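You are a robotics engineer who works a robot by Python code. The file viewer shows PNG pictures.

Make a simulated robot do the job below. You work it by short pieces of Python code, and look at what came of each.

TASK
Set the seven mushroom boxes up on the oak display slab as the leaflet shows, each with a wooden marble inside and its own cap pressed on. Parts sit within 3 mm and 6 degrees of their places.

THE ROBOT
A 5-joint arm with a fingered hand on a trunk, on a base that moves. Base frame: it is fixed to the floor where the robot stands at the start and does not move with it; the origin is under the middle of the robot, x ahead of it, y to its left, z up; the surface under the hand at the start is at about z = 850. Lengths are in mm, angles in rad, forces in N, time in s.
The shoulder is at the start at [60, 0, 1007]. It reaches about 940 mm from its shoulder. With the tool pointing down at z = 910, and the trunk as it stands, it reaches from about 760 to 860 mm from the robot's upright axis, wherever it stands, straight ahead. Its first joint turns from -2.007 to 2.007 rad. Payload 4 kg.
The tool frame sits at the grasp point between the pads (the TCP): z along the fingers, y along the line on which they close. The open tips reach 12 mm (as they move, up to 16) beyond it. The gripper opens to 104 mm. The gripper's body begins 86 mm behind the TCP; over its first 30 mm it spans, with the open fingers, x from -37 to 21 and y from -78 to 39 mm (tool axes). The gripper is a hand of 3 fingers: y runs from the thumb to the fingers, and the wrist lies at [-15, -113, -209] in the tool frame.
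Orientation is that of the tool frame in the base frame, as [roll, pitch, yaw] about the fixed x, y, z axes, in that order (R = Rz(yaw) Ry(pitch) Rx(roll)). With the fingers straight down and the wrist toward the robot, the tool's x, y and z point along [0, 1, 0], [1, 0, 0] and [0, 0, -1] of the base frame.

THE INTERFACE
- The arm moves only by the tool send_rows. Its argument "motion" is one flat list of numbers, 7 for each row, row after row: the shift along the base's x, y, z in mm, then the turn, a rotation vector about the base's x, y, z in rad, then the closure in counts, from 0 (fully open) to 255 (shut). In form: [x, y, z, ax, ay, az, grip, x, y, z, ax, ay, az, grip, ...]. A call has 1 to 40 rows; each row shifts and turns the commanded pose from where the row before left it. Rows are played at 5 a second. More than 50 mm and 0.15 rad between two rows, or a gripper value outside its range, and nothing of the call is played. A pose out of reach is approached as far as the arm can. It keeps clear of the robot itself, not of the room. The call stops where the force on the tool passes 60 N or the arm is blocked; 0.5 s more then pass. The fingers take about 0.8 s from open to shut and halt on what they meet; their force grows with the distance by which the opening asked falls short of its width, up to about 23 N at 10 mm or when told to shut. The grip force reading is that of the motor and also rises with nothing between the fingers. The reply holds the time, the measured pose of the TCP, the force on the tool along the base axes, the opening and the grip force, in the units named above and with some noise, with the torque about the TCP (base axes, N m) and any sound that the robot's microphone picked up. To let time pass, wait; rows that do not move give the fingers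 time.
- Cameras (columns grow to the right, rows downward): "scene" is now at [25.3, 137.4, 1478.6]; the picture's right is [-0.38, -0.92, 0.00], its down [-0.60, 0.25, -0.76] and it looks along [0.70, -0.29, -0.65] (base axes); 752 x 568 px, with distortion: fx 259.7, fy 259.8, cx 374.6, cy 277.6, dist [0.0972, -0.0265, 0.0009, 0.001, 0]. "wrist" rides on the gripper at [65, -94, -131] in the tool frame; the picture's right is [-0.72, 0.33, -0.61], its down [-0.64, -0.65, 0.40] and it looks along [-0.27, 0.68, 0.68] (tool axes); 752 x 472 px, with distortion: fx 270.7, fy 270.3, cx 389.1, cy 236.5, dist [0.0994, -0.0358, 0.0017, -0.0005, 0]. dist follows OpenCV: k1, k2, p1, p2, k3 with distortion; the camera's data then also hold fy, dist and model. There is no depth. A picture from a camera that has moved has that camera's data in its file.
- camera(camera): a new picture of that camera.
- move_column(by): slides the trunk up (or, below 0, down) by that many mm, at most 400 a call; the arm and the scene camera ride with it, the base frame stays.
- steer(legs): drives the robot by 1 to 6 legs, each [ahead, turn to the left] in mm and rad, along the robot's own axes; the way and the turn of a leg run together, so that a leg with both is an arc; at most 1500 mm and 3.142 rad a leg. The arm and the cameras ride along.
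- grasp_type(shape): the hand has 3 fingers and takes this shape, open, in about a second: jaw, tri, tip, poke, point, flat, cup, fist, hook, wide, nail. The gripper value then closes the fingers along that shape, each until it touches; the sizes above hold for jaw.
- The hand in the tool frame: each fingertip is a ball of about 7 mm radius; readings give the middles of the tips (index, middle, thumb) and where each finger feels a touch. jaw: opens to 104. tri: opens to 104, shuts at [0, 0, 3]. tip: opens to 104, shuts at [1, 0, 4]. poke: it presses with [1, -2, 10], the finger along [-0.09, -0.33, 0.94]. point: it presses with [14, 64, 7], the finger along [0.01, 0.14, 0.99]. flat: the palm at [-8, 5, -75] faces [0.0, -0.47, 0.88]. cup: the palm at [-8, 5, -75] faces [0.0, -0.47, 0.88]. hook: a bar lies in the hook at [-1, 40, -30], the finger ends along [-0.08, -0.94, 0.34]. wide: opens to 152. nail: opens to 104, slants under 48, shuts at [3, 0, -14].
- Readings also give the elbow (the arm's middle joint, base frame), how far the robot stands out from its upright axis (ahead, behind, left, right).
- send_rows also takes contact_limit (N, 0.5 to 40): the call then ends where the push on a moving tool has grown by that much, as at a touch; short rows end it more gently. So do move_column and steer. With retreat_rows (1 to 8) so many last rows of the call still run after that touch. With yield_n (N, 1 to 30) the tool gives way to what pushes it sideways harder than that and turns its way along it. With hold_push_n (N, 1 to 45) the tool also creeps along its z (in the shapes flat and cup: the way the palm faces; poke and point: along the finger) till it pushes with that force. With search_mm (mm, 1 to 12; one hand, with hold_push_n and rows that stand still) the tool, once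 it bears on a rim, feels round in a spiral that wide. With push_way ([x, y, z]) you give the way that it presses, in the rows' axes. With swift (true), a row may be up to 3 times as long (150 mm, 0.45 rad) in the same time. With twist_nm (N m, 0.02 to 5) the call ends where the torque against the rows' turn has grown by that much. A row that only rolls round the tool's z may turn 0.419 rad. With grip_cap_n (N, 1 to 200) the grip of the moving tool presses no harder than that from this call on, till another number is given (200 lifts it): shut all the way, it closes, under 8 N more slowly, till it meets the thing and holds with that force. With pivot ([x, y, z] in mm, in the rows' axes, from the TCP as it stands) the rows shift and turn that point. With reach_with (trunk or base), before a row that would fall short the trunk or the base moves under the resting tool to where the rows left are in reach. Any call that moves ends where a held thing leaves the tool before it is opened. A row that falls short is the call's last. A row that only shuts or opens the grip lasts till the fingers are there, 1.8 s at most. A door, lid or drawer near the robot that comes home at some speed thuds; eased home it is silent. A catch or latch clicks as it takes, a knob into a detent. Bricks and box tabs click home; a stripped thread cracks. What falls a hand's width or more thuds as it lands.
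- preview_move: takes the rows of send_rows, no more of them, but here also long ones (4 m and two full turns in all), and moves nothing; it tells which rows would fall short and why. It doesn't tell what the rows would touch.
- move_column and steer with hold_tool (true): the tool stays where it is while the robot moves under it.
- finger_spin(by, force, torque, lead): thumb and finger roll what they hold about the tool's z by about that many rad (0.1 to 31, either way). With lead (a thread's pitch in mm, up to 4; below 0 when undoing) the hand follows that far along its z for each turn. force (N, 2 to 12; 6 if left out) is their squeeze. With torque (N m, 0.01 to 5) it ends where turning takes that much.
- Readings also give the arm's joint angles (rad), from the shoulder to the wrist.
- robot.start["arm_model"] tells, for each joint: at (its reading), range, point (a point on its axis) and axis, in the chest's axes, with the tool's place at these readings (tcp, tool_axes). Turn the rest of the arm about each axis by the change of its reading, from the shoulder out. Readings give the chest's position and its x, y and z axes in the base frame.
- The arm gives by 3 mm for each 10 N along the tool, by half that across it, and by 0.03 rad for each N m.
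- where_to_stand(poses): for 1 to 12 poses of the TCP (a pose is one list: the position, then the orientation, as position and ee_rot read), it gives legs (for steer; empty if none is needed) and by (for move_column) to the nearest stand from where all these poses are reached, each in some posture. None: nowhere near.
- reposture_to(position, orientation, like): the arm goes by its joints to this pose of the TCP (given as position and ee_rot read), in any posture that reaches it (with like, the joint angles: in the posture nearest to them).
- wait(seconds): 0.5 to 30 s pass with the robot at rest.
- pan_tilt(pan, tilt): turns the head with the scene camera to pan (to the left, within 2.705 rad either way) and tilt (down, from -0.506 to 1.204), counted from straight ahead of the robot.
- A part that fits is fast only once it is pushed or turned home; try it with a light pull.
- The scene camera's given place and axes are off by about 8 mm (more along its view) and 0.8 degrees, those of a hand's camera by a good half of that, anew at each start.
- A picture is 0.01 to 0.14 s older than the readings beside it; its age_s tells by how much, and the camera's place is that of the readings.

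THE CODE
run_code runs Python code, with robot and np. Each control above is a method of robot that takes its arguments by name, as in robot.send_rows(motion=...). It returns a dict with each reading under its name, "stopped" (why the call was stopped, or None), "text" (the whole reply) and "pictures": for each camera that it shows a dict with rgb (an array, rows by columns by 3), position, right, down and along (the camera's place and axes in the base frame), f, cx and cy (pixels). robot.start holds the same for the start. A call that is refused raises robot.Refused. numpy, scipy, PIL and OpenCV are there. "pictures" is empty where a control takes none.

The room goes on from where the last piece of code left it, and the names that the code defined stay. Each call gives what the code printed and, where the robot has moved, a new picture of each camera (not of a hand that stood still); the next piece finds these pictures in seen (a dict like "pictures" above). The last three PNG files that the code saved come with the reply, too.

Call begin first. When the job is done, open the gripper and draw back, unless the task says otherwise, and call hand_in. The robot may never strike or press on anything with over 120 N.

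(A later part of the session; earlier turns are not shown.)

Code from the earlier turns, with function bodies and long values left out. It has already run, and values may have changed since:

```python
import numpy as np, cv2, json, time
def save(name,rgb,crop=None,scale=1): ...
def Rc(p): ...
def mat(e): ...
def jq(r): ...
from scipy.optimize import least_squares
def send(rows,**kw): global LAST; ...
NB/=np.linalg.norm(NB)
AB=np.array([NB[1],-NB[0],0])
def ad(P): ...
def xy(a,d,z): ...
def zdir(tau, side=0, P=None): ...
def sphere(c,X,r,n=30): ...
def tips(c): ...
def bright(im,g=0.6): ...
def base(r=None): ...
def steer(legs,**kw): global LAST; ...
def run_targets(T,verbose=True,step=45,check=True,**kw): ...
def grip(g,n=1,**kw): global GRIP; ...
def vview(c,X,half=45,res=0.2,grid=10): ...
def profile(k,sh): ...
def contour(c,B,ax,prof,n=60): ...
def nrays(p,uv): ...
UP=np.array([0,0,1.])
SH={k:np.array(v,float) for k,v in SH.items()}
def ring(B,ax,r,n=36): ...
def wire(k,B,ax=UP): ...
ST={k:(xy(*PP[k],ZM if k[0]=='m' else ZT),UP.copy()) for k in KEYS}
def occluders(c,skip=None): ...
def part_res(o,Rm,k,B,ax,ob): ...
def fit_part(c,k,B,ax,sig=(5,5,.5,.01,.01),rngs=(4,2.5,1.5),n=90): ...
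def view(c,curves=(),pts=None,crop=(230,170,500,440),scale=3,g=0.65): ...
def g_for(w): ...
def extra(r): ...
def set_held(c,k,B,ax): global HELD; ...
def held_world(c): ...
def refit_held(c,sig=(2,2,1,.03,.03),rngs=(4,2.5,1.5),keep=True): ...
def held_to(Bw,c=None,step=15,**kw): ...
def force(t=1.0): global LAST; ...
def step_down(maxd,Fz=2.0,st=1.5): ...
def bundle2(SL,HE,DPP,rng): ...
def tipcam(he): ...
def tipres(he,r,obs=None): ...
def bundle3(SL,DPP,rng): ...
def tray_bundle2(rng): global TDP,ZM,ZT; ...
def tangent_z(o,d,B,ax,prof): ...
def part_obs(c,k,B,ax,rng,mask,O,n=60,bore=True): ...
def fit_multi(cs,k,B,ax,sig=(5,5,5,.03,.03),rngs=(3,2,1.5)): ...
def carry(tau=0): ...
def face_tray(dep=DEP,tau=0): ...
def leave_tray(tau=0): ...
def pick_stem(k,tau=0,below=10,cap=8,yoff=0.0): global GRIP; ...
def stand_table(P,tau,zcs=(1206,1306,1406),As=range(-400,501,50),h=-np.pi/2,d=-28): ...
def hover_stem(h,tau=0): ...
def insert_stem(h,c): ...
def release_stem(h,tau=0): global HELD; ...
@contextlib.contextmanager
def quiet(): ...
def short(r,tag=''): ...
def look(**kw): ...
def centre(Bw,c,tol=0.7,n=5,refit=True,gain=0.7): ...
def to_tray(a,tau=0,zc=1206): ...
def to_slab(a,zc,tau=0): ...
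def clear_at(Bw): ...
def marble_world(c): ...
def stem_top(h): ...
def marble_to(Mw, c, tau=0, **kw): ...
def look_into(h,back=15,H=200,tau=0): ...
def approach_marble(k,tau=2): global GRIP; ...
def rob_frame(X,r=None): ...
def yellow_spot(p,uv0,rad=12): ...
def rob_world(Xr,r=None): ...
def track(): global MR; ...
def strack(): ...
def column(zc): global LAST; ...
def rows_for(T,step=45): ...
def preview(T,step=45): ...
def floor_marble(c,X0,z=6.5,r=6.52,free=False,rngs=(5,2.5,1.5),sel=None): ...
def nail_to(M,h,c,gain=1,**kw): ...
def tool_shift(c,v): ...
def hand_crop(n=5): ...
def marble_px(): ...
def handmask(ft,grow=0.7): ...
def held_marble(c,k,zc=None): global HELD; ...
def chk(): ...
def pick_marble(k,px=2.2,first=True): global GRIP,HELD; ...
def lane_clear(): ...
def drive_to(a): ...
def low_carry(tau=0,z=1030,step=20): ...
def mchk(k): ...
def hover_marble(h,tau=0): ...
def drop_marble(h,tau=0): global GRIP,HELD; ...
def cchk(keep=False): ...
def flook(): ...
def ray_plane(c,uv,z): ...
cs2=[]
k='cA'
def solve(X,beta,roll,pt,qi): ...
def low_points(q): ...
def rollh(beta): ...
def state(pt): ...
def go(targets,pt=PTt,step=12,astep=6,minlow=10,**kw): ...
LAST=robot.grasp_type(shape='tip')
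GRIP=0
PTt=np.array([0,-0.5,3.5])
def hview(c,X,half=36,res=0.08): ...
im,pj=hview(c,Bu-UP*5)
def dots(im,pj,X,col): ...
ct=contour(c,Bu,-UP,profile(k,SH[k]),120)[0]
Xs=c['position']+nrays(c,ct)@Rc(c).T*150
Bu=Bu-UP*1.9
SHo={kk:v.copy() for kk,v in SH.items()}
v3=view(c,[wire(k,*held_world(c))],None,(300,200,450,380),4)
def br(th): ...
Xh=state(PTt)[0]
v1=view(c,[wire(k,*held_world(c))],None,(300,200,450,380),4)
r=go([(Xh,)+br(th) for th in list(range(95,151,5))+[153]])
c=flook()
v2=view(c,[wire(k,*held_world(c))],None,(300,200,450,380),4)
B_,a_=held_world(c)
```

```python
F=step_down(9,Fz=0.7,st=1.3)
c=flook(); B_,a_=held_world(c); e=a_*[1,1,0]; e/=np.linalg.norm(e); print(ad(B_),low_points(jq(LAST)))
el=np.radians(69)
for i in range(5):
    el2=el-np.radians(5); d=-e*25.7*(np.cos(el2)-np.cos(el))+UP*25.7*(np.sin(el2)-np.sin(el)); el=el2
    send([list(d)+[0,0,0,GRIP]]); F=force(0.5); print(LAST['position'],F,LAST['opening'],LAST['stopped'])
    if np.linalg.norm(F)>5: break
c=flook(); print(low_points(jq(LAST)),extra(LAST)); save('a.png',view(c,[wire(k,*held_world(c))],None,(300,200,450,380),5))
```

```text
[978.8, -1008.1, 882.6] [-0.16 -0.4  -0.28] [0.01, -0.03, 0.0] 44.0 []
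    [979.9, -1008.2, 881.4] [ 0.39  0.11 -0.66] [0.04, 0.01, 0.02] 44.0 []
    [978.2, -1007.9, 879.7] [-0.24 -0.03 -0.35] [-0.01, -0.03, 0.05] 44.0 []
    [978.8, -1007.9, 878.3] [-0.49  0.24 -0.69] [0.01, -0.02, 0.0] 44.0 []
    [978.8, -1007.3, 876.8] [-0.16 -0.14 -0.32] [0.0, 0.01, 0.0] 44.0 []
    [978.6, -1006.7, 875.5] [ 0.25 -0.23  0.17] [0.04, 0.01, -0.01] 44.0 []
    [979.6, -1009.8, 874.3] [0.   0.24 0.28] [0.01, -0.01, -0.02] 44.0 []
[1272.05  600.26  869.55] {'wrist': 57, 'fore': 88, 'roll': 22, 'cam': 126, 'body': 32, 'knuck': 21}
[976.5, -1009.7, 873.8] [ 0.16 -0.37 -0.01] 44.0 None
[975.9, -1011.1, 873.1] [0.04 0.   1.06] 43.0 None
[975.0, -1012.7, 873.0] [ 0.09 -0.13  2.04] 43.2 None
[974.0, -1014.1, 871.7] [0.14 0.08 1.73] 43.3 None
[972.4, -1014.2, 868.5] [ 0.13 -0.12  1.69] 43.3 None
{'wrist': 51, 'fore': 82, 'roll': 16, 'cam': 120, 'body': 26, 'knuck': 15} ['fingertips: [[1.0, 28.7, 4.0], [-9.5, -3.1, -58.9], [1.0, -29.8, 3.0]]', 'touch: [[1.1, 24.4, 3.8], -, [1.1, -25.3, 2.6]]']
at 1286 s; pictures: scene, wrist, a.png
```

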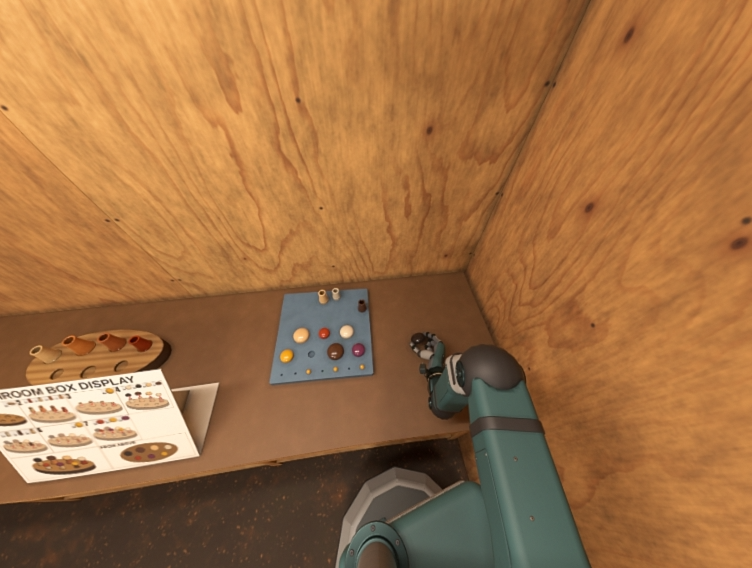

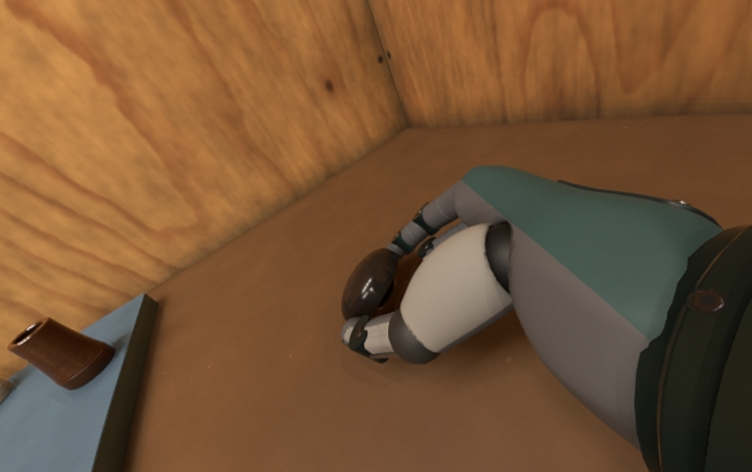

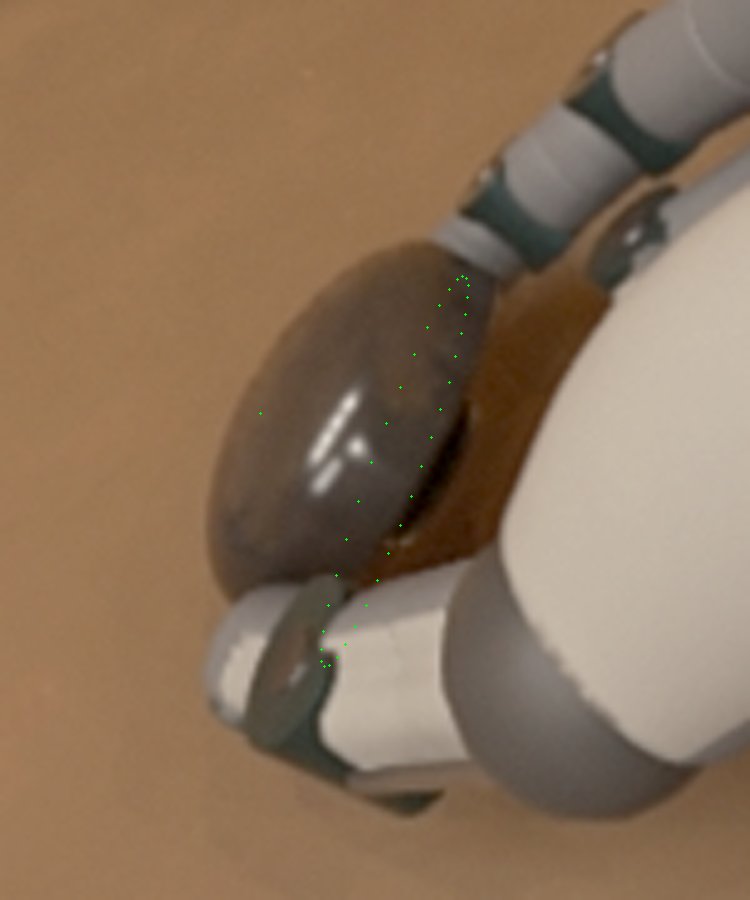

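```python
Xp=state(PTt)[0]
for w in (50,56,70): r=grip(g_for(w),2); print(r['opening'],extra(r))
HELD=None; force(1.0); c=flook(); v1=view(c,[],None,(300,200,450,380),4)
s=state(PTt); go([(s[0]+UP*45,s[1],s[2])],minlow=8); go([(s[0]+UP*70,53.1,0)])
c=flook(); save('a.png',np.hstack([v1,view(c,[],None,(250,260,400,440),4)]))
```

```text
49.5 ['fingertips: [[-0.2, 31.6, 4.0], [-8.6, -4.6, -47.3], [-0.2, -33.7, 3.0]]', "joints allow a turn about the tool's z of: [0.175, 0.0]"]
55.4 ['fingertips: [[-1.1, 35.3, 4.3], [-9.1, -3.8, -46.8], [-0.4, -34.9, 3.1]]', "joints allow a turn about the tool's z of: [0.175, 0.0]"]
69.3 ['fingertips: [[-0.2, 41.5, 3.7], [-9.1, -3.8, -46.8], [-0.7, -42.3, 2.9]]', "joints allow a turn about the tool's z of: [0.175, 0.0]"]
(25, 'roll') at [1272.8, 594.2, 912.1] b 21.3 r 72.7 yup 0.003 t 1292.3 z 912.5 F [0.1, 0.5, 0.2] open 69.3 gf 0.1  
(63, 'knuck') at [1273.3, 593.7, 936.6] b 53.8 r 0.1 yup -0.014 t 1295.4 z 940.3 F [-0.1, -0.4, -0.7] open 69.5 gf 0.1
at 1296 s; pictures: scene, wrist, a.png
```

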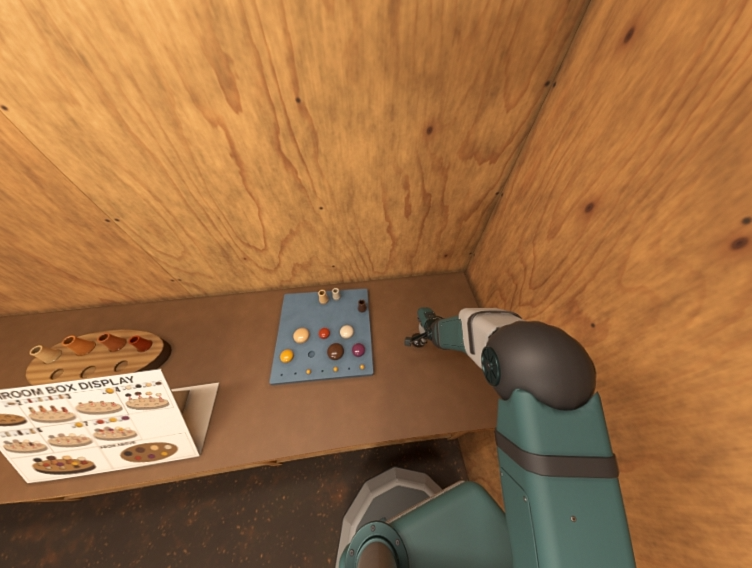

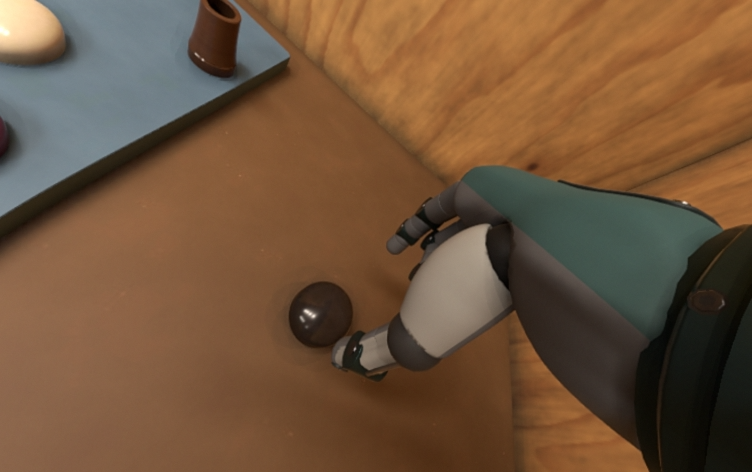

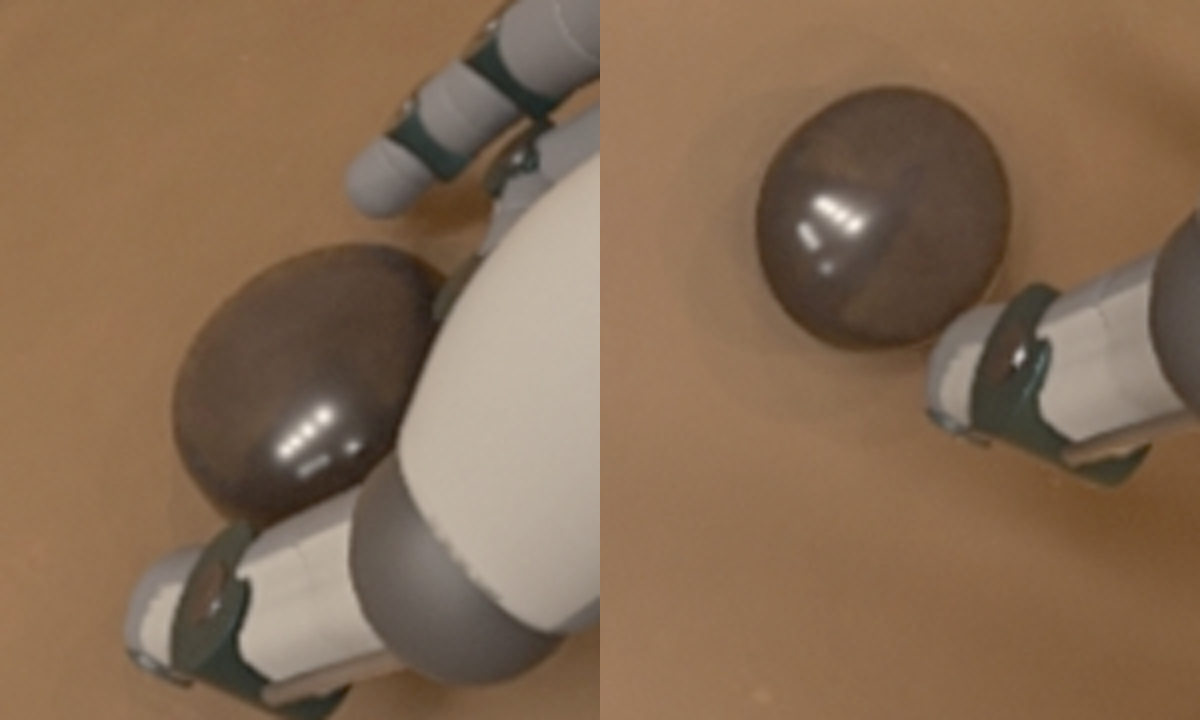

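```python
ZB=850.3
cs=[flook()]; B0=ray_plane(cs[0],[321,314],ZB+14)[0]; B0[2]=ZB+6; print(ad(B0))
LAST=robot.grasp_type(shape='tri'); GRIP=0; grip(g_for(61),3)
for d in (UP*50+AB*50,UP*40+AB*30-NB*50,UP*32):
    P=B0+d; run_targets([(P,zdir(0,0,P))],step=15); cs.append(flook())
B,ax,q=fit_multi(cs,k,B0,UP,sig=(5,5,3,.02,.02),rngs=(5,3,2,1.5)); print(ad(B).round(1),ad(ax).round(3),q)
c=cs[-1]; B1,ax,q,pts=fit_part(c,k,B,UP,sig=(3,3,.3,.002,.002)); print(ad(B1).round(1),q)
save('a.png',np.hstack([view(cc,[wire(k,B)],None,(270,190,470,400),3) for cc in cs[1:]]))
```

```text
[1272.56  591.22  856.3 ]
[cl 616] ad[1322.2, 591.9, 907.2] t 1300.4 z 907.2 F [0.7, 0.0, -0.3] open 60.8 gf 0.1  
[cl 597] ad[1301.1, 540.7, 896.2] t 1302.2 z 896.2 F [-0.4, 0.9, -0.2] open 60.8 gf 0.0  
[cl 574] ad[1271.9, 591.3, 888.4] t 1304.0 z 888.4 F [-0.2, 0.1, 1.1] open 60.8 gf 0.0  
[1274.2  592.6  859.6] [-0.01 -0.02  1.  ] (224, 0.84, [0.28, 0.11, 0.37, 1.41, 1.12])
[1274.4  593.8  859.6] (65, 0.32)
at 1304 s; pictures: scene, wrist, a.png
```

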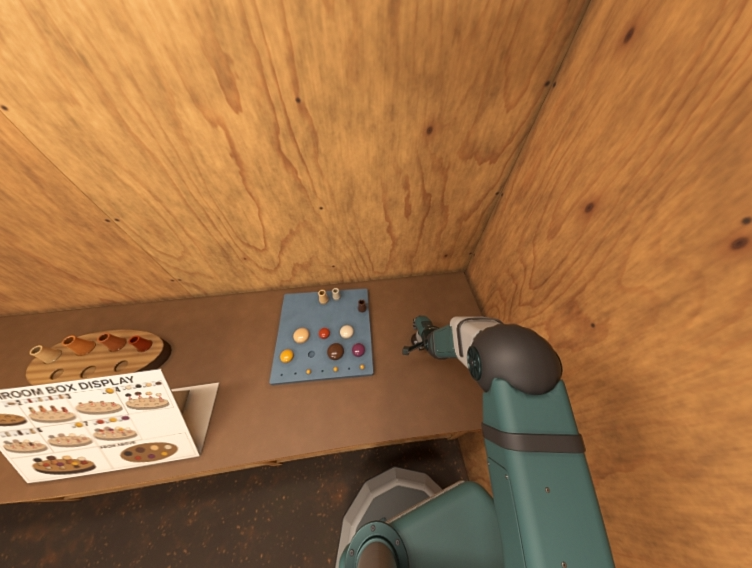

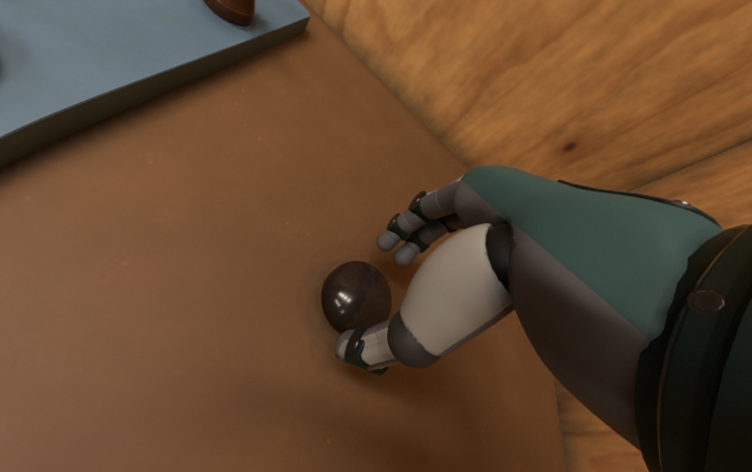

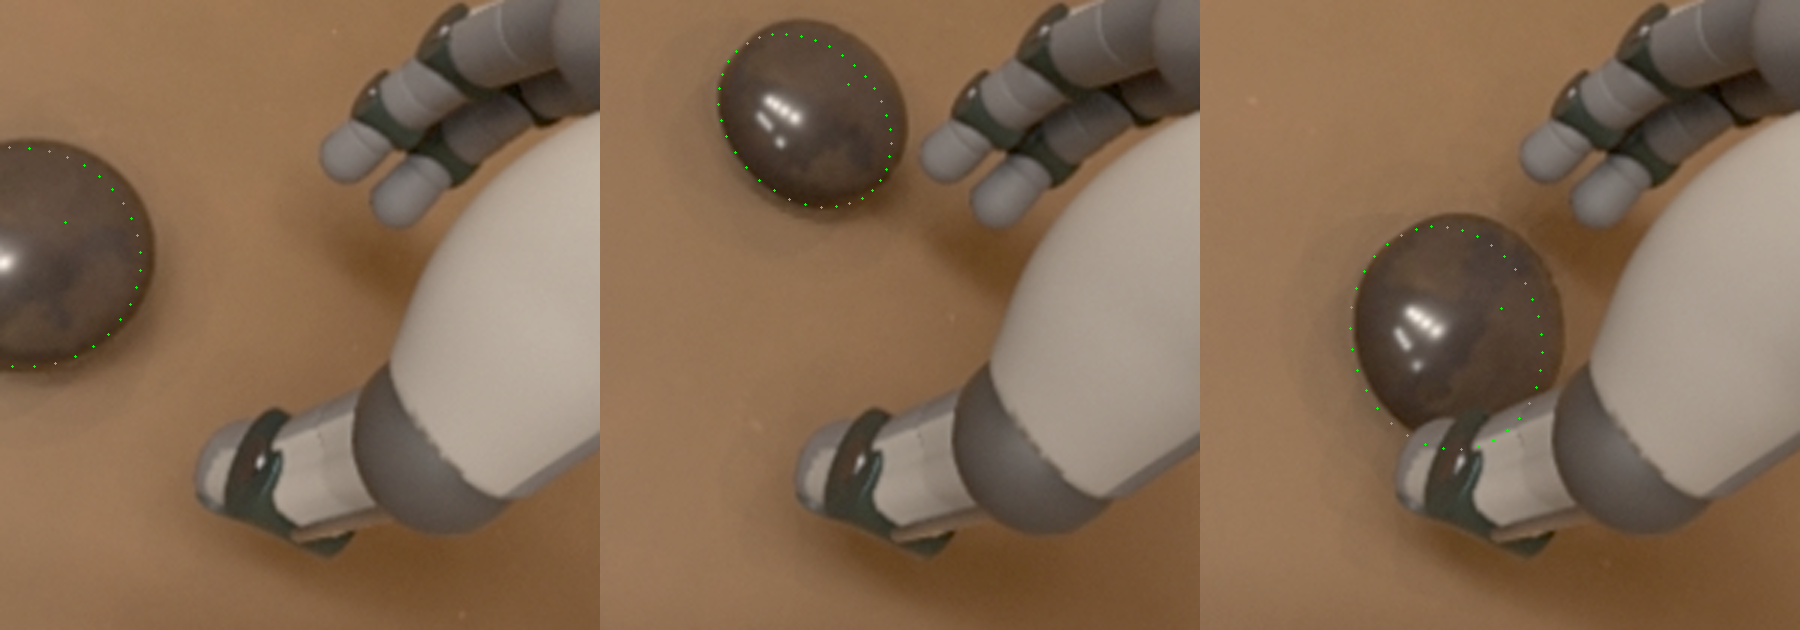

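```python
B=xy(1273.3,592.5,857.5)
P=B*[1,1,0]+UP*(ZB+17); r=run_targets([(P,zdir(0,0,P))],step=6,contact_limit=3)
for i in range(7):
    send([[0,0,-1.2,0,0,0,GRIP]]); F=force(0.5); print(LAST['position'],F,extra(LAST)[1:])
    if F[2]>0.8: break
c=flook(); Bt=c['P']+c['R']@np.array([0,0,5.7])
for sg in ((4,4,.1,.002,.002),(4,4,5,.002,.002)):
    B1,ax,q,pts=fit_part(c,k,Bt,UP,sig=sg); print((c['R'].T@(B1-c['P'])).round(1),q)
save('a.png',view(c,[wire(k,B1)],pts,(300,220,450,380),5))
```

```text
[cl 575] ad[1273.5, 591.0, 867.0] t 1305.8 z 867.0 F [-0.4, 0.2, -0.1] open 60.8 gf 0.1  
[970.7, -1012.5, 864.9] [-0.1  -0.38 -0.18] []
[970.6, -1011.6, 862.9] [-0.37 -0.09 -0.29] []
[971.7, -1012.2, 863.4] [-0.24  0.15 -0.13] []
[970.0, -1012.4, 862.2] [-0.16  0.13  1.04] ['touch: [-, [-13.4, 36.9, 12.3], -]']
[-1.9  3.1  5.7] (36, 0.41)
[-1.2  1.5  3.1] (36, 0.28)
at 1310 s; pictures: scene, wrist, a.png
```

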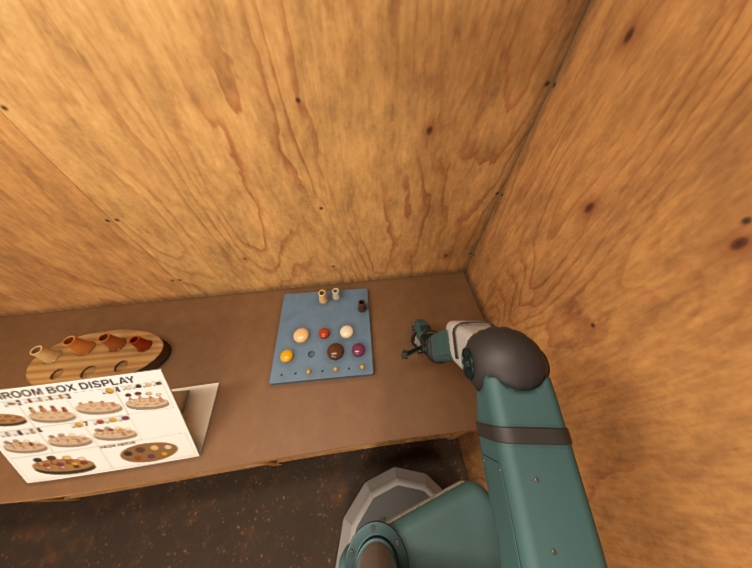

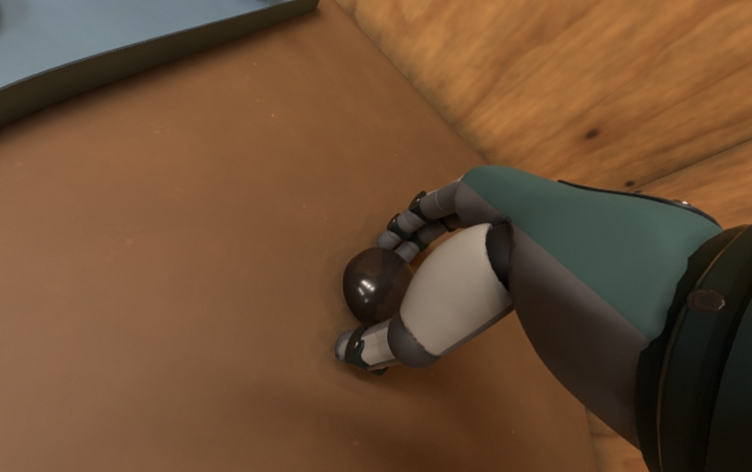

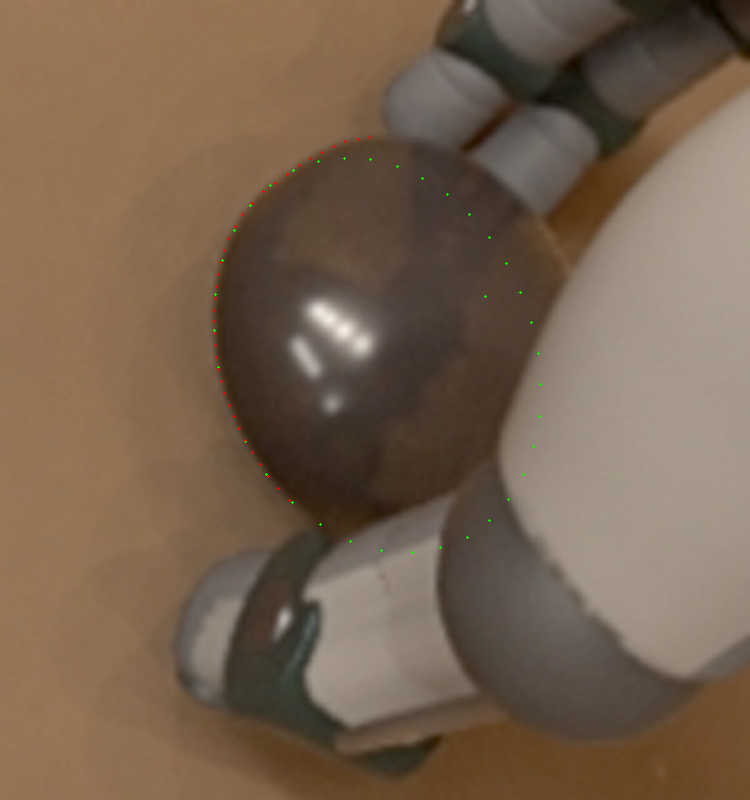

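```python
def fit_shape(cs,k,B,ax,free=(1,1,1),sz=3,rngs=(2.5,1.5,1.2)):
    sh0=SH[k].copy(); x=np.zeros(6); sg=np.array([3,3,sz]+[3 if f else .01 for f in free])
    for rng in rngs:
        SH[k]=sh0+x[3:]; OB=[(c['position'],Rc(c),part_obs(c,k,B+x[:3],ax,rng,c['mask'],occluders(c,k),80)) for c in cs]; OB=[o for o in OB if o[2]]
        def f(x):
            SH[k]=sh0+x[3:]; return np.r_[np.concatenate([part_res(o,Rm,k,B+x[:3],ax,ob) for o,Rm,ob in OB])*.6,x/sg]
        s_=least_squares(f,x,max_nfev=20); x=s_.x
    SH[k]=sh0; print(k,len(OB),'B',ad(B+x[:3]).round(1),'shape',(sh0+x[3:]).round(2),round(float(np.sqrt(np.mean(s_.fun**2))/.6),2),np.sqrt(np.diag(np.linalg.inv(s_.jac.T@s_.jac))).round(2))
    return B+x[:3],sh0+x[3:]
fit_shape(cs2,'cA',xy(928.9,602.1,888.3),-UP,free=(1,0,0))
for kk in ('cB','cC','cD','cE','cF','cG'):
    try: fit_shape(cs2,kk,ST[kk][0],UP)
    except Exception as e: print(kk,e)
SH['cA']=np.array([25.9,5.6,13.97])
for sg in ((4,4,.1,.002,.002),(4,4,5,.002,.002)):
    B1,ax,q,pts=fit_part(c,k,Bt,UP,sig=sg); print((c['R'].T@(B1-c['P'])).round(1),q)
```

```text
cA 4 B [929.1 601.4 888. ] shape [25.92  5.6  13.97] 0.37 [0.26 0.11 0.38 0.08 0.01 0.01]
cB 4 B [977.7 583.  868.7] shape [28.27  7.76 15.25] 0.37 [0.37 0.13 0.63 0.21 1.05 2.04]
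cC 4 B [857.9 658.7 868.8] shape [27.07  7.83 13.87] 0.18 [0.31 0.22 0.42 0.14 0.74 1.17]
cD 1 B [1020.3  651.3  868.7] shape [24.21  7.58 12.46] 0.14 [1.95 0.4  2.26 0.41 1.45 2.5 ]
cE 3 B [938.3 655.7 869.1] shape [19.29  7.74  9.54] 0.28 [0.55 0.15 0.8  0.16 0.97 1.62]
cF 4 B [1056.8  578.4  868.8] shape [22.54  7.64 11.62] 0.15 [0.35 0.28 0.49 0.16 0.86 1.41]
cG 4 B [813.3 590.  868.9] shape [21.09  7.58 10.76] 0.19 [0.15 0.2  0.38 0.12 0.74 1.35]
[-2.3  3.3  5.7] (36, 0.35)
[-2.   2.6  4.5] (36, 0.32)
at 1310 s; pictures: none, as the robot has not moved
```

```python
SH['cA']=SHo['cA'].copy()
for sg in ((4,4,5,.002,.002),(4,4,.1,.002,.002)):
    B1,ax,q,pts=fit_part(c,k,Bt,UP,sig=sg); m=c['R'].T@(B1-c['P']); print(m.round(1),q)
d=c['R']@np.array([m[0],m[1]-0.3,0]); send([[0,0,1.6,0,0,0,GRIP],[d[0],d[1],0,0,0,0,GRIP]]); print(force(0.6),extra(LAST))
c=flook(); B1,ax,q,pts=fit_part(c,k,B1,UP,sig=(4,4,.1,.002,.002)); print((c['R'].T@(B1-c['P'])).round(1),q)
r=grip(255,4,grip_cap_n=10); short(r); print(extra(r))
c=flook(); Bf,ax,q,pts=fit_part(c,k,B1,UP,sig=(3,3,.3,.02,.02)); set_held(c,k,Bf,ax)
send([[0,0,3,0,0,0,GRIP]]*2); v=cchk(); print(extra(LAST))
for amp in (10,25):
    r=send([[amp,0,0,0,0,0,GRIP],[-amp,0,0,0,0,0,GRIP],[0,amp,0,0,0,0,GRIP],[0,-amp,0,0,0,0,GRIP],[0,0,amp,0,0,0,GRIP],[0,0,-amp,0,0,0,GRIP]]); short(r); 
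    if r['stopped']: break
    v=cchk()
save('a.png',v)
```

```text
[-1.7  2.4  4.7] (36, 0.29)
[-1.9  3.   5.7] (36, 0.31)
[ 0.16 -0.16  0.31] ['fingertips: [[9.3, 37.3, 4.0], [-8.7, 37.9, 4.2], [0.6, -38.2, 2.7]]']
[ 0.1 -0.2  7.2] (37, 0.22)
 t 1313.7 z 863.6 F [0.01, -0.16, 0.07] open 43.5 gf 9.8  
['fingertips: [[9.2, 27.7, 4.5], [-8.9, 27.8, 3.8], [-0.1, -31.1, 3.1]]', 'touch: [[6.6, 23.2, 3.3], [-6.8, 23.3, 2.8], [0.8, -25.7, 2.5]]', "joints allow a turn about the tool's z of: [0.0, 0.0]"]
  held cA [0.2 0.2 7.1] [-0.  0. -1.]
   cap in tool [0.2 0.1 7.1] [-0.  0. -1.] model [0.2 0.2 7.1] [-0.  0. -1.] open 43.5 9.8
['fingertips: [[9.2, 27.7, 4.5], [-8.9, 27.8, 3.8], [-0.1, -31.1, 3.1]]', 'touch: [[7.1, 22.3, 2.6], [-7.3, 22.6, 3.6], [0.1, -26.3, 2.1]]']
 t 1317.1 z 868.0 F [1.5, 0.3, -0.9] open 42.7 gf 9.6  
   cap in tool [0.  0.3 7. ] [-0.01  0.   -1.  ] model [0.2 0.2 7.1] [-0.  0. -1.] open 42.7 10.2
 t 1319.1 z 867.5 F [0.6, -0.8, 0.0] open 42.7 gf 10.4  
   cap in tool [0.  0.3 7. ] [-0.01  0.   -1.  ] model [0.2 0.2 7.1] [-0.  0. -1.] open 42.7 9.2
at 1320 s; pictures: scene, wrist, a.png
```

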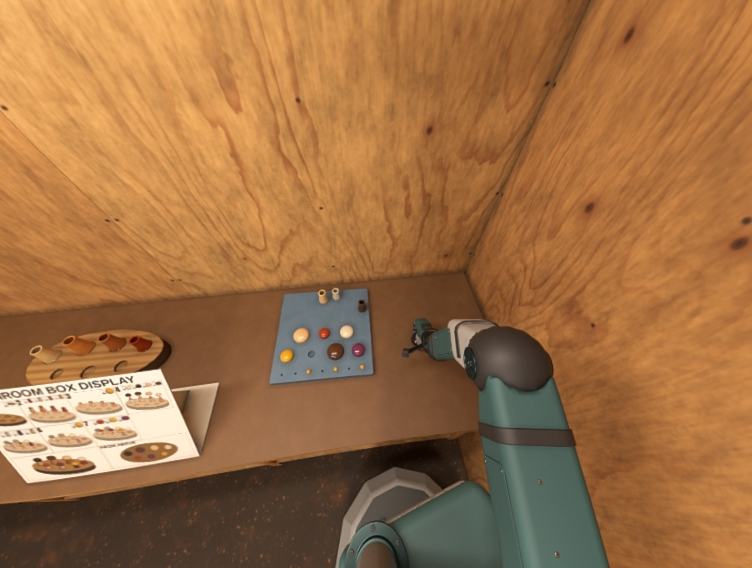

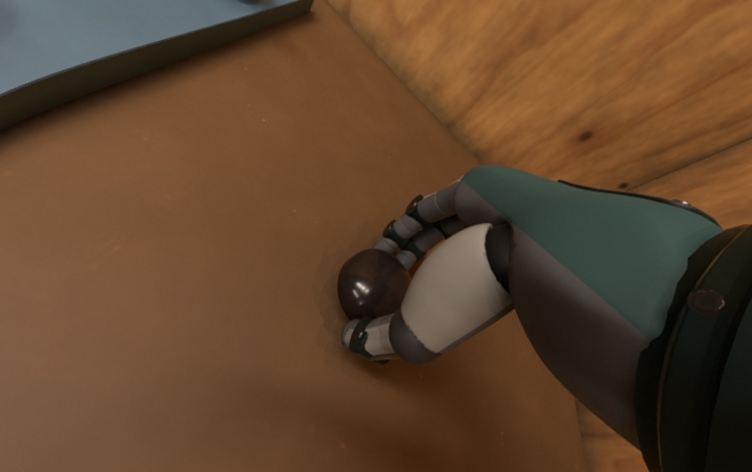

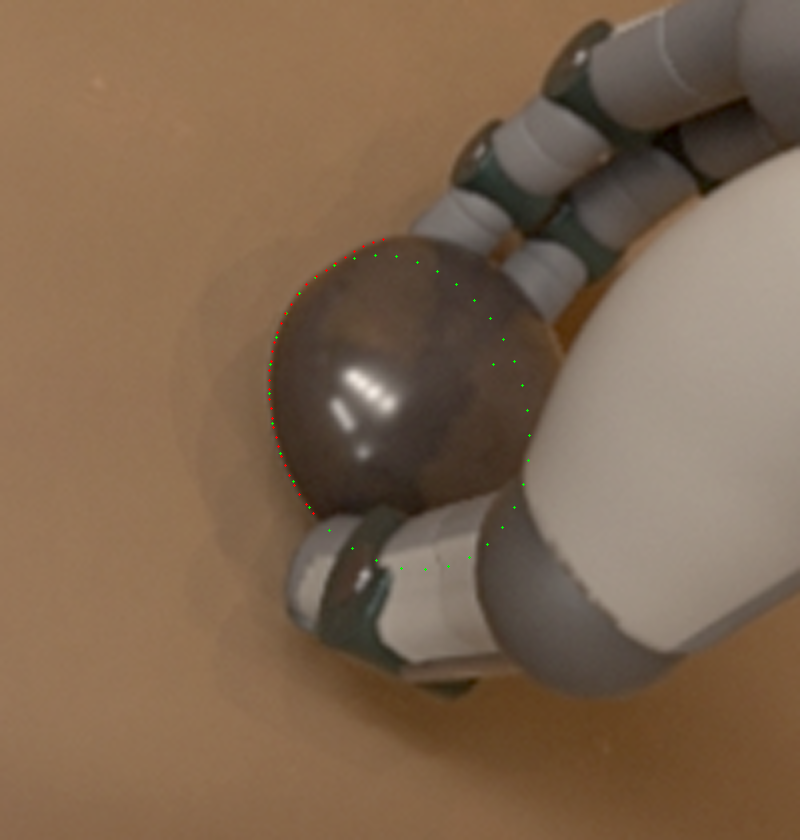

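```python
P=np.array(LAST['position']); P[2]=1030; run_targets([(P,zdir(0,0,P))],step=14)
steer([[0,-np.pi/2-base()[2]]]); low_carry(step=14); cchk(); drive_to(70); print(base()); cchk()
h='A'; T=stem_top(h); held_to(T+UP*50,step=12); c=look()
Bf,ax,q,pts=fit_part(c,'s'+h,*ST['s'+h],sig=(3,3,.2,.001,.001),rngs=(3,1.5)); print('  stem',ad(Bf-ST['s'+h][0]).round(1),q)
v1=view(c,[wire('s'+h,*ST['s'+h]),wire(k,*held_world(c))],None,(270,190,470,400),4)
held_to(T+UP*20,c,step=10); c=look()
Bf,ax,q,pts=fit_part(c,'s'+h,*ST['s'+h],sig=(3,3,.2,.001,.001),rngs=(3,1.5)); print('  stem',ad(Bf-ST['s'+h][0]).round(1),q)
v2=view(c,[wire('s'+h,*ST['s'+h]),wire(k,*held_world(c))],None,(270,190,470,400),4)
save('a.png',np.hstack([v1,v2]))
```

```text
[cl 577] ad[1275.3, 594.5, 1029.6] t 1322.5 z 1029.6 F [-1.0, -0.5, -1.1] open 42.7 gf 10.0  
steer [[0.0, -0.25]] -> [1165.243, -15.495, -1.57]  [979.0, -1170.2, 1028.3] 1324.0
[cl 542] ad[1222.5, 686.0, 1030.9] t 1328.2 z 1030.9 F [-0.6, 0.7, -0.3] open 42.6 gf 9.4  
   cap in tool [-0.   0.4  7.1] [-0.01  0.01 -1.  ] model [0.2 0.2 7.1] [-0.  0. -1.] open 42.6 10.1
steer [[-365.081, 0.0]] -> [794.556, -14.534, -1.562]  [922.1, -578.5, 1031.8] 1331.3
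steer [[-362.278, 0.0]] -> [427.345, -21.634, -1.558]  [798.6, -231.5, 1030.4] 1333.8
steer [[0.0, -0.031]] -> [427.692, -17.842, -1.586]  [802.2, -251.7, 1030.1] 1334.7
steer [[-357.345, 0.0]] -> [69.742, -13.95, -1.583]  [693.3, 89.4, 1030.8] 1337.1
[ 69.74 -13.95  -1.58]
   cap in tool [-0.2  0.6  7. ] [-0.02  0.01 -1.  ] model [0.2 0.2 7.1] [-0.  0. -1.] open 43.2 9.9
[cl 85] ad[97.7, 688.0, 1004.3] t 1339.0 z 1004.3 F [-0.8, -0.6, -0.7] open 43.2 gf 10.3  
  look [97.5, 687.6, 1005.1] dp [-0.4, 0.4, 0.5] (120, 0.51) F [-0.19, 0.06, -0.41]
  stem [-0.2 -0.3  0. ] (41, 0.53)
[cl 65] ad[95.0, 688.8, 973.2] t 1341.3 z 973.2 F [0.6, -0.4, -0.9] open 43.2 gf 10.3  
  look [94.5, 688.5, 973.0] dp [-0.3, 0.4, -0.2] (107, 0.63) F [0.28, 0.01, -0.23]
  stem [0. 0. 0.] (0, 9)
at 1342 s; pictures: scene, wrist, a.png
```

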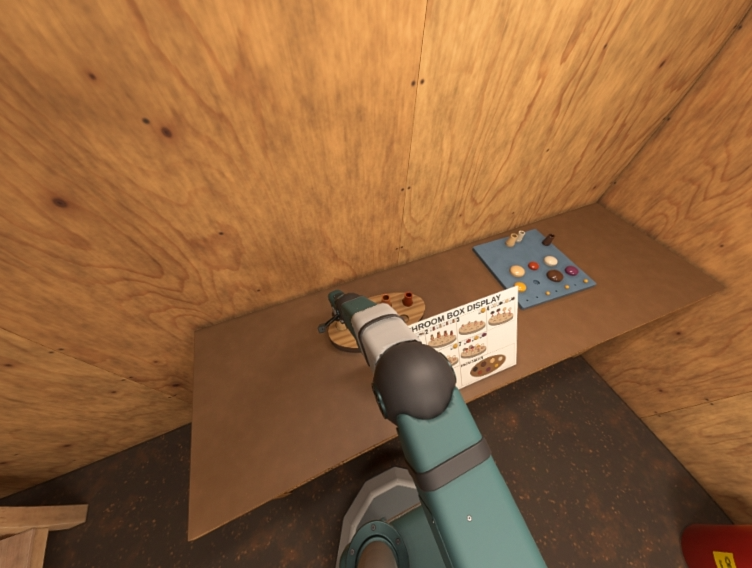

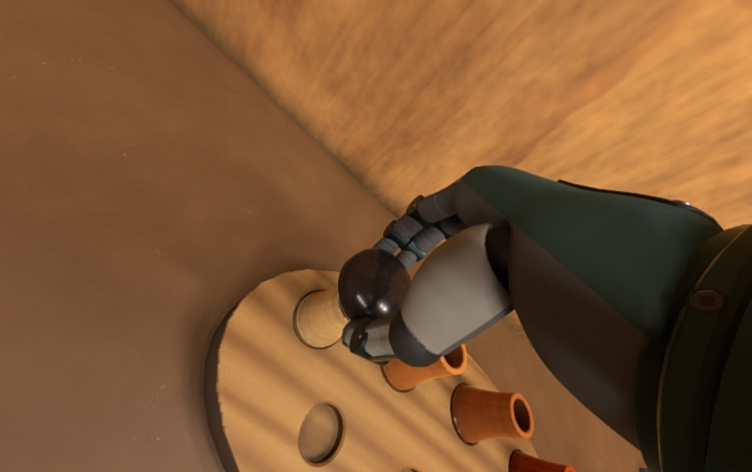

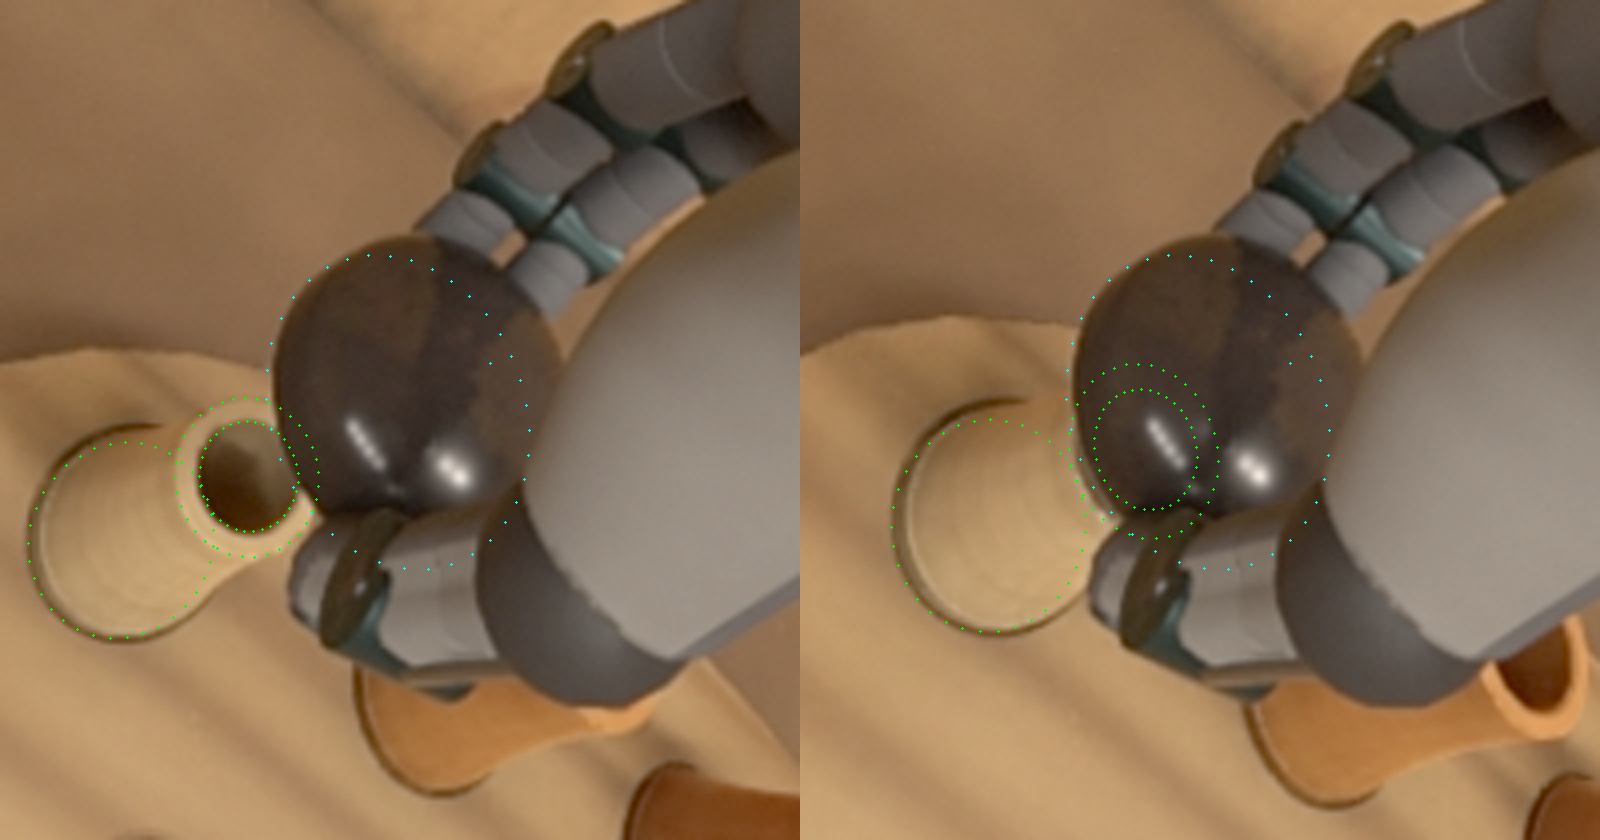

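```python
def ccentre(Bw,c,tol=0.5,n=7,gain=0.7):
    for i in range(n):
        with quiet(): refit_held(c,sig=(1,1,.1,.004,.004),rngs=(2.5,1.5))
        Bn=held_world(c)[0]; e=Bn-Bw; print('   err',ad(e).round(1),'held',HELD[1].round(1),HELD[2].round(3),'axis',ad(held_world(c)[1]).round(3),c['q'])
        if (np.linalg.norm(e[:2])<tol and abs(e[2])<1.5) or i==n-1: break
        d=-e*(gain if np.linalg.norm(e)<3 else 1)
        if i==0: held_to(Bn+d,c,verbose=False,step=6)
        else: send([list(d)+[0,0,0,GRIP]])
        with quiet(): c=look()
    return c
def cstep(T,d=-1.2):
    global c
    send([[0,0,d,0,0,0,GRIP]]); ex=extra(LAST); F=force(0.5); ex+=extra(LAST)
    with quiet(): c=look(); B_,a_,v=refit_held(c,sig=(1,1,.1,.004,.004),rngs=(2.5,1.5),keep=False)
    print('  model',ad(held_world(c)[0]-T).round(1),'seen',ad(B_-T).round(1),'F',F,LAST['wrist_torque'],LAST['opening'],[l for l in ex if 'finger' not in l and 'joints' not in l and 'touch' not in l]); return F
c=ccentre(T+UP*9,c)
for i in range(10):
    F=cstep(T)
    if F[2]>1.5: break
save('a.png',view(c,[wire('s'+h,*ST['s'+h]),wire(k,*held_world(c))],None,(270,190,470,400),4))
```

```text
err [-1.1  2.6 10.6] held [-0.4  0.9  7.1] [-0.  0. -1.] axis [ 0. -0.  1.] (107, 0.63)
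   err [-0.1 -0.7 -0.3] held [0.1 0.2 7.1] [-0.  0. -1.] axis [ 0. -0.  1.] (107, 0.67)
   err [-0.2 -0.7 -0.3] held [0.1 0.2 7.1] [-0.  0. -1.] axis [ 0. -0.  1.] (106, 0.64)
   err [-0.1 -0.7 -0.4] held [0.1 0.1 7.1] [-0.  0. -1.] axis [ 0. -0.  1.] (107, 0.65)
   err [-0.  0. -0.] held [0.1 0.1 7.1] [-0.  0. -1.] axis [ 0. -0.  1.] (105, 0.65)
  model [-0.4 -0.2  7.3] seen [-0.4 -0.2  7.3] F [ 0.3  -0.16 -0.07] [0.0, 0.02, -0.02] 42.0 []
  model [-1.6 -0.5  6.1] seen [-1.8 -0.2  6.1] F [ 0.17  0.18 -0.28] [0.02, 0.01, 0.04] 43.2 []
  model [-1.5 -0.2  5.8] seen [-1.5  0.1  5.8] F [ 0.33  0.34 -0.83] [0.03, 0.03, -0.03] 43.1 []
  model [-0.6 -0.3  4.5] seen [-0.2 -0.1  4.5] F [-0.28 -0.17 -0.62] [-0.02, 0.0, 0.0] 42.5 []
  model [-0.6  0.2  2.6] seen [-0.5  0.3  2.6] F [-0.37  0.51 -0.42] [0.01, -0.01, -0.01] 42.4 []
  model [-0.5  0.5  1.4] seen [-0.4  0.5  1.4] F [ 0.02 -0.02 -0.42] [-0.01, 0.05, -0.03] 42.4 []
  model [-0.5  0.6  1.2] seen [-0.5  0.8  1.2] F [-0.33 -0.12  0.01] [0.01, -0.02, -0.01] 42.1 []
  model [-0.1  0.3  0.6] seen [-0.1  0.9  0.6] F [0.09 0.68 3.19] [0.0, 0.0, -0.01] 42.0 []
at 1358 s; pictures: scene, wrist, a.png
```

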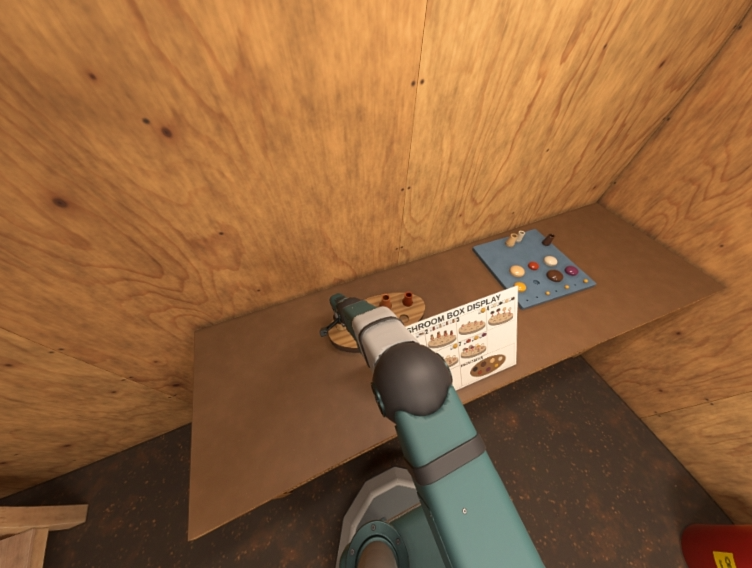

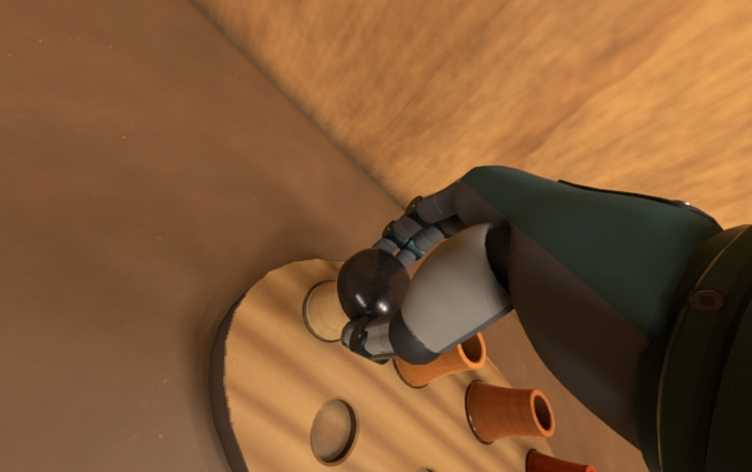

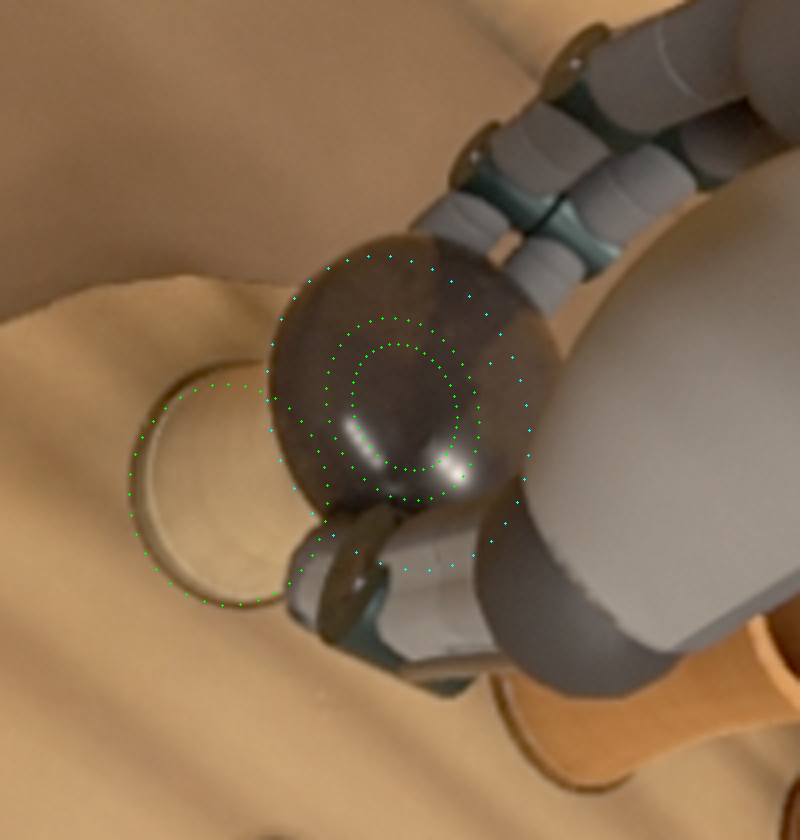

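```python
for i in range(5):
    F=cstep(T,-1.0)
    if F[2]>11: break
print(extra(LAST))
save('a.png',view(c,[wire('s'+h,*ST['s'+h]),wire(k,*held_world(c))],None,(270,190,470,400),4))
```

```text
model [-0.1  0.7  0.3] seen [-0.4  1.2  0.3] F [-0.95  0.04  4.22] [0.02, 0.0, 0.02] 42.1 []
  model [-0.1  0.8  0.4] seen [-0.3  1.3  0.4] F [-1.89 -0.26  5.72] [-0.03, 0.02, 0.01] 42.1 []
  model [ 0.2  0.5 -0.2] seen [-0.1  1.4 -0.2] F [-0.51  0.59  6.64] [0.0, 0.0, 0.05] 42.0 []
  model [ 0.4  0.2 -0.9] seen [ 0.3  1.9 -0.9] F [-0.53  0.56  6.44] [-0.01, -0.02, -0.03] 42.2 []
  model [-0.1  0.3 -1.8] seen [ 0.2  2.4 -1.8] F [-0.28  0.49  5.98] [-0.02, -0.01, 0.01] 41.7 []
['fingertips: [[8.5, 27.9, 4.2], [-8.9, 27.0, 5.0], [0.5, -31.1, 3.5]]', 'touch: [[7.1, 22.8, 4.2], [-6.6, 23.2, 3.5], [0.0, -25.9, 2.1]]']
at 1367 s; pictures: scene, wrist, a.png
```

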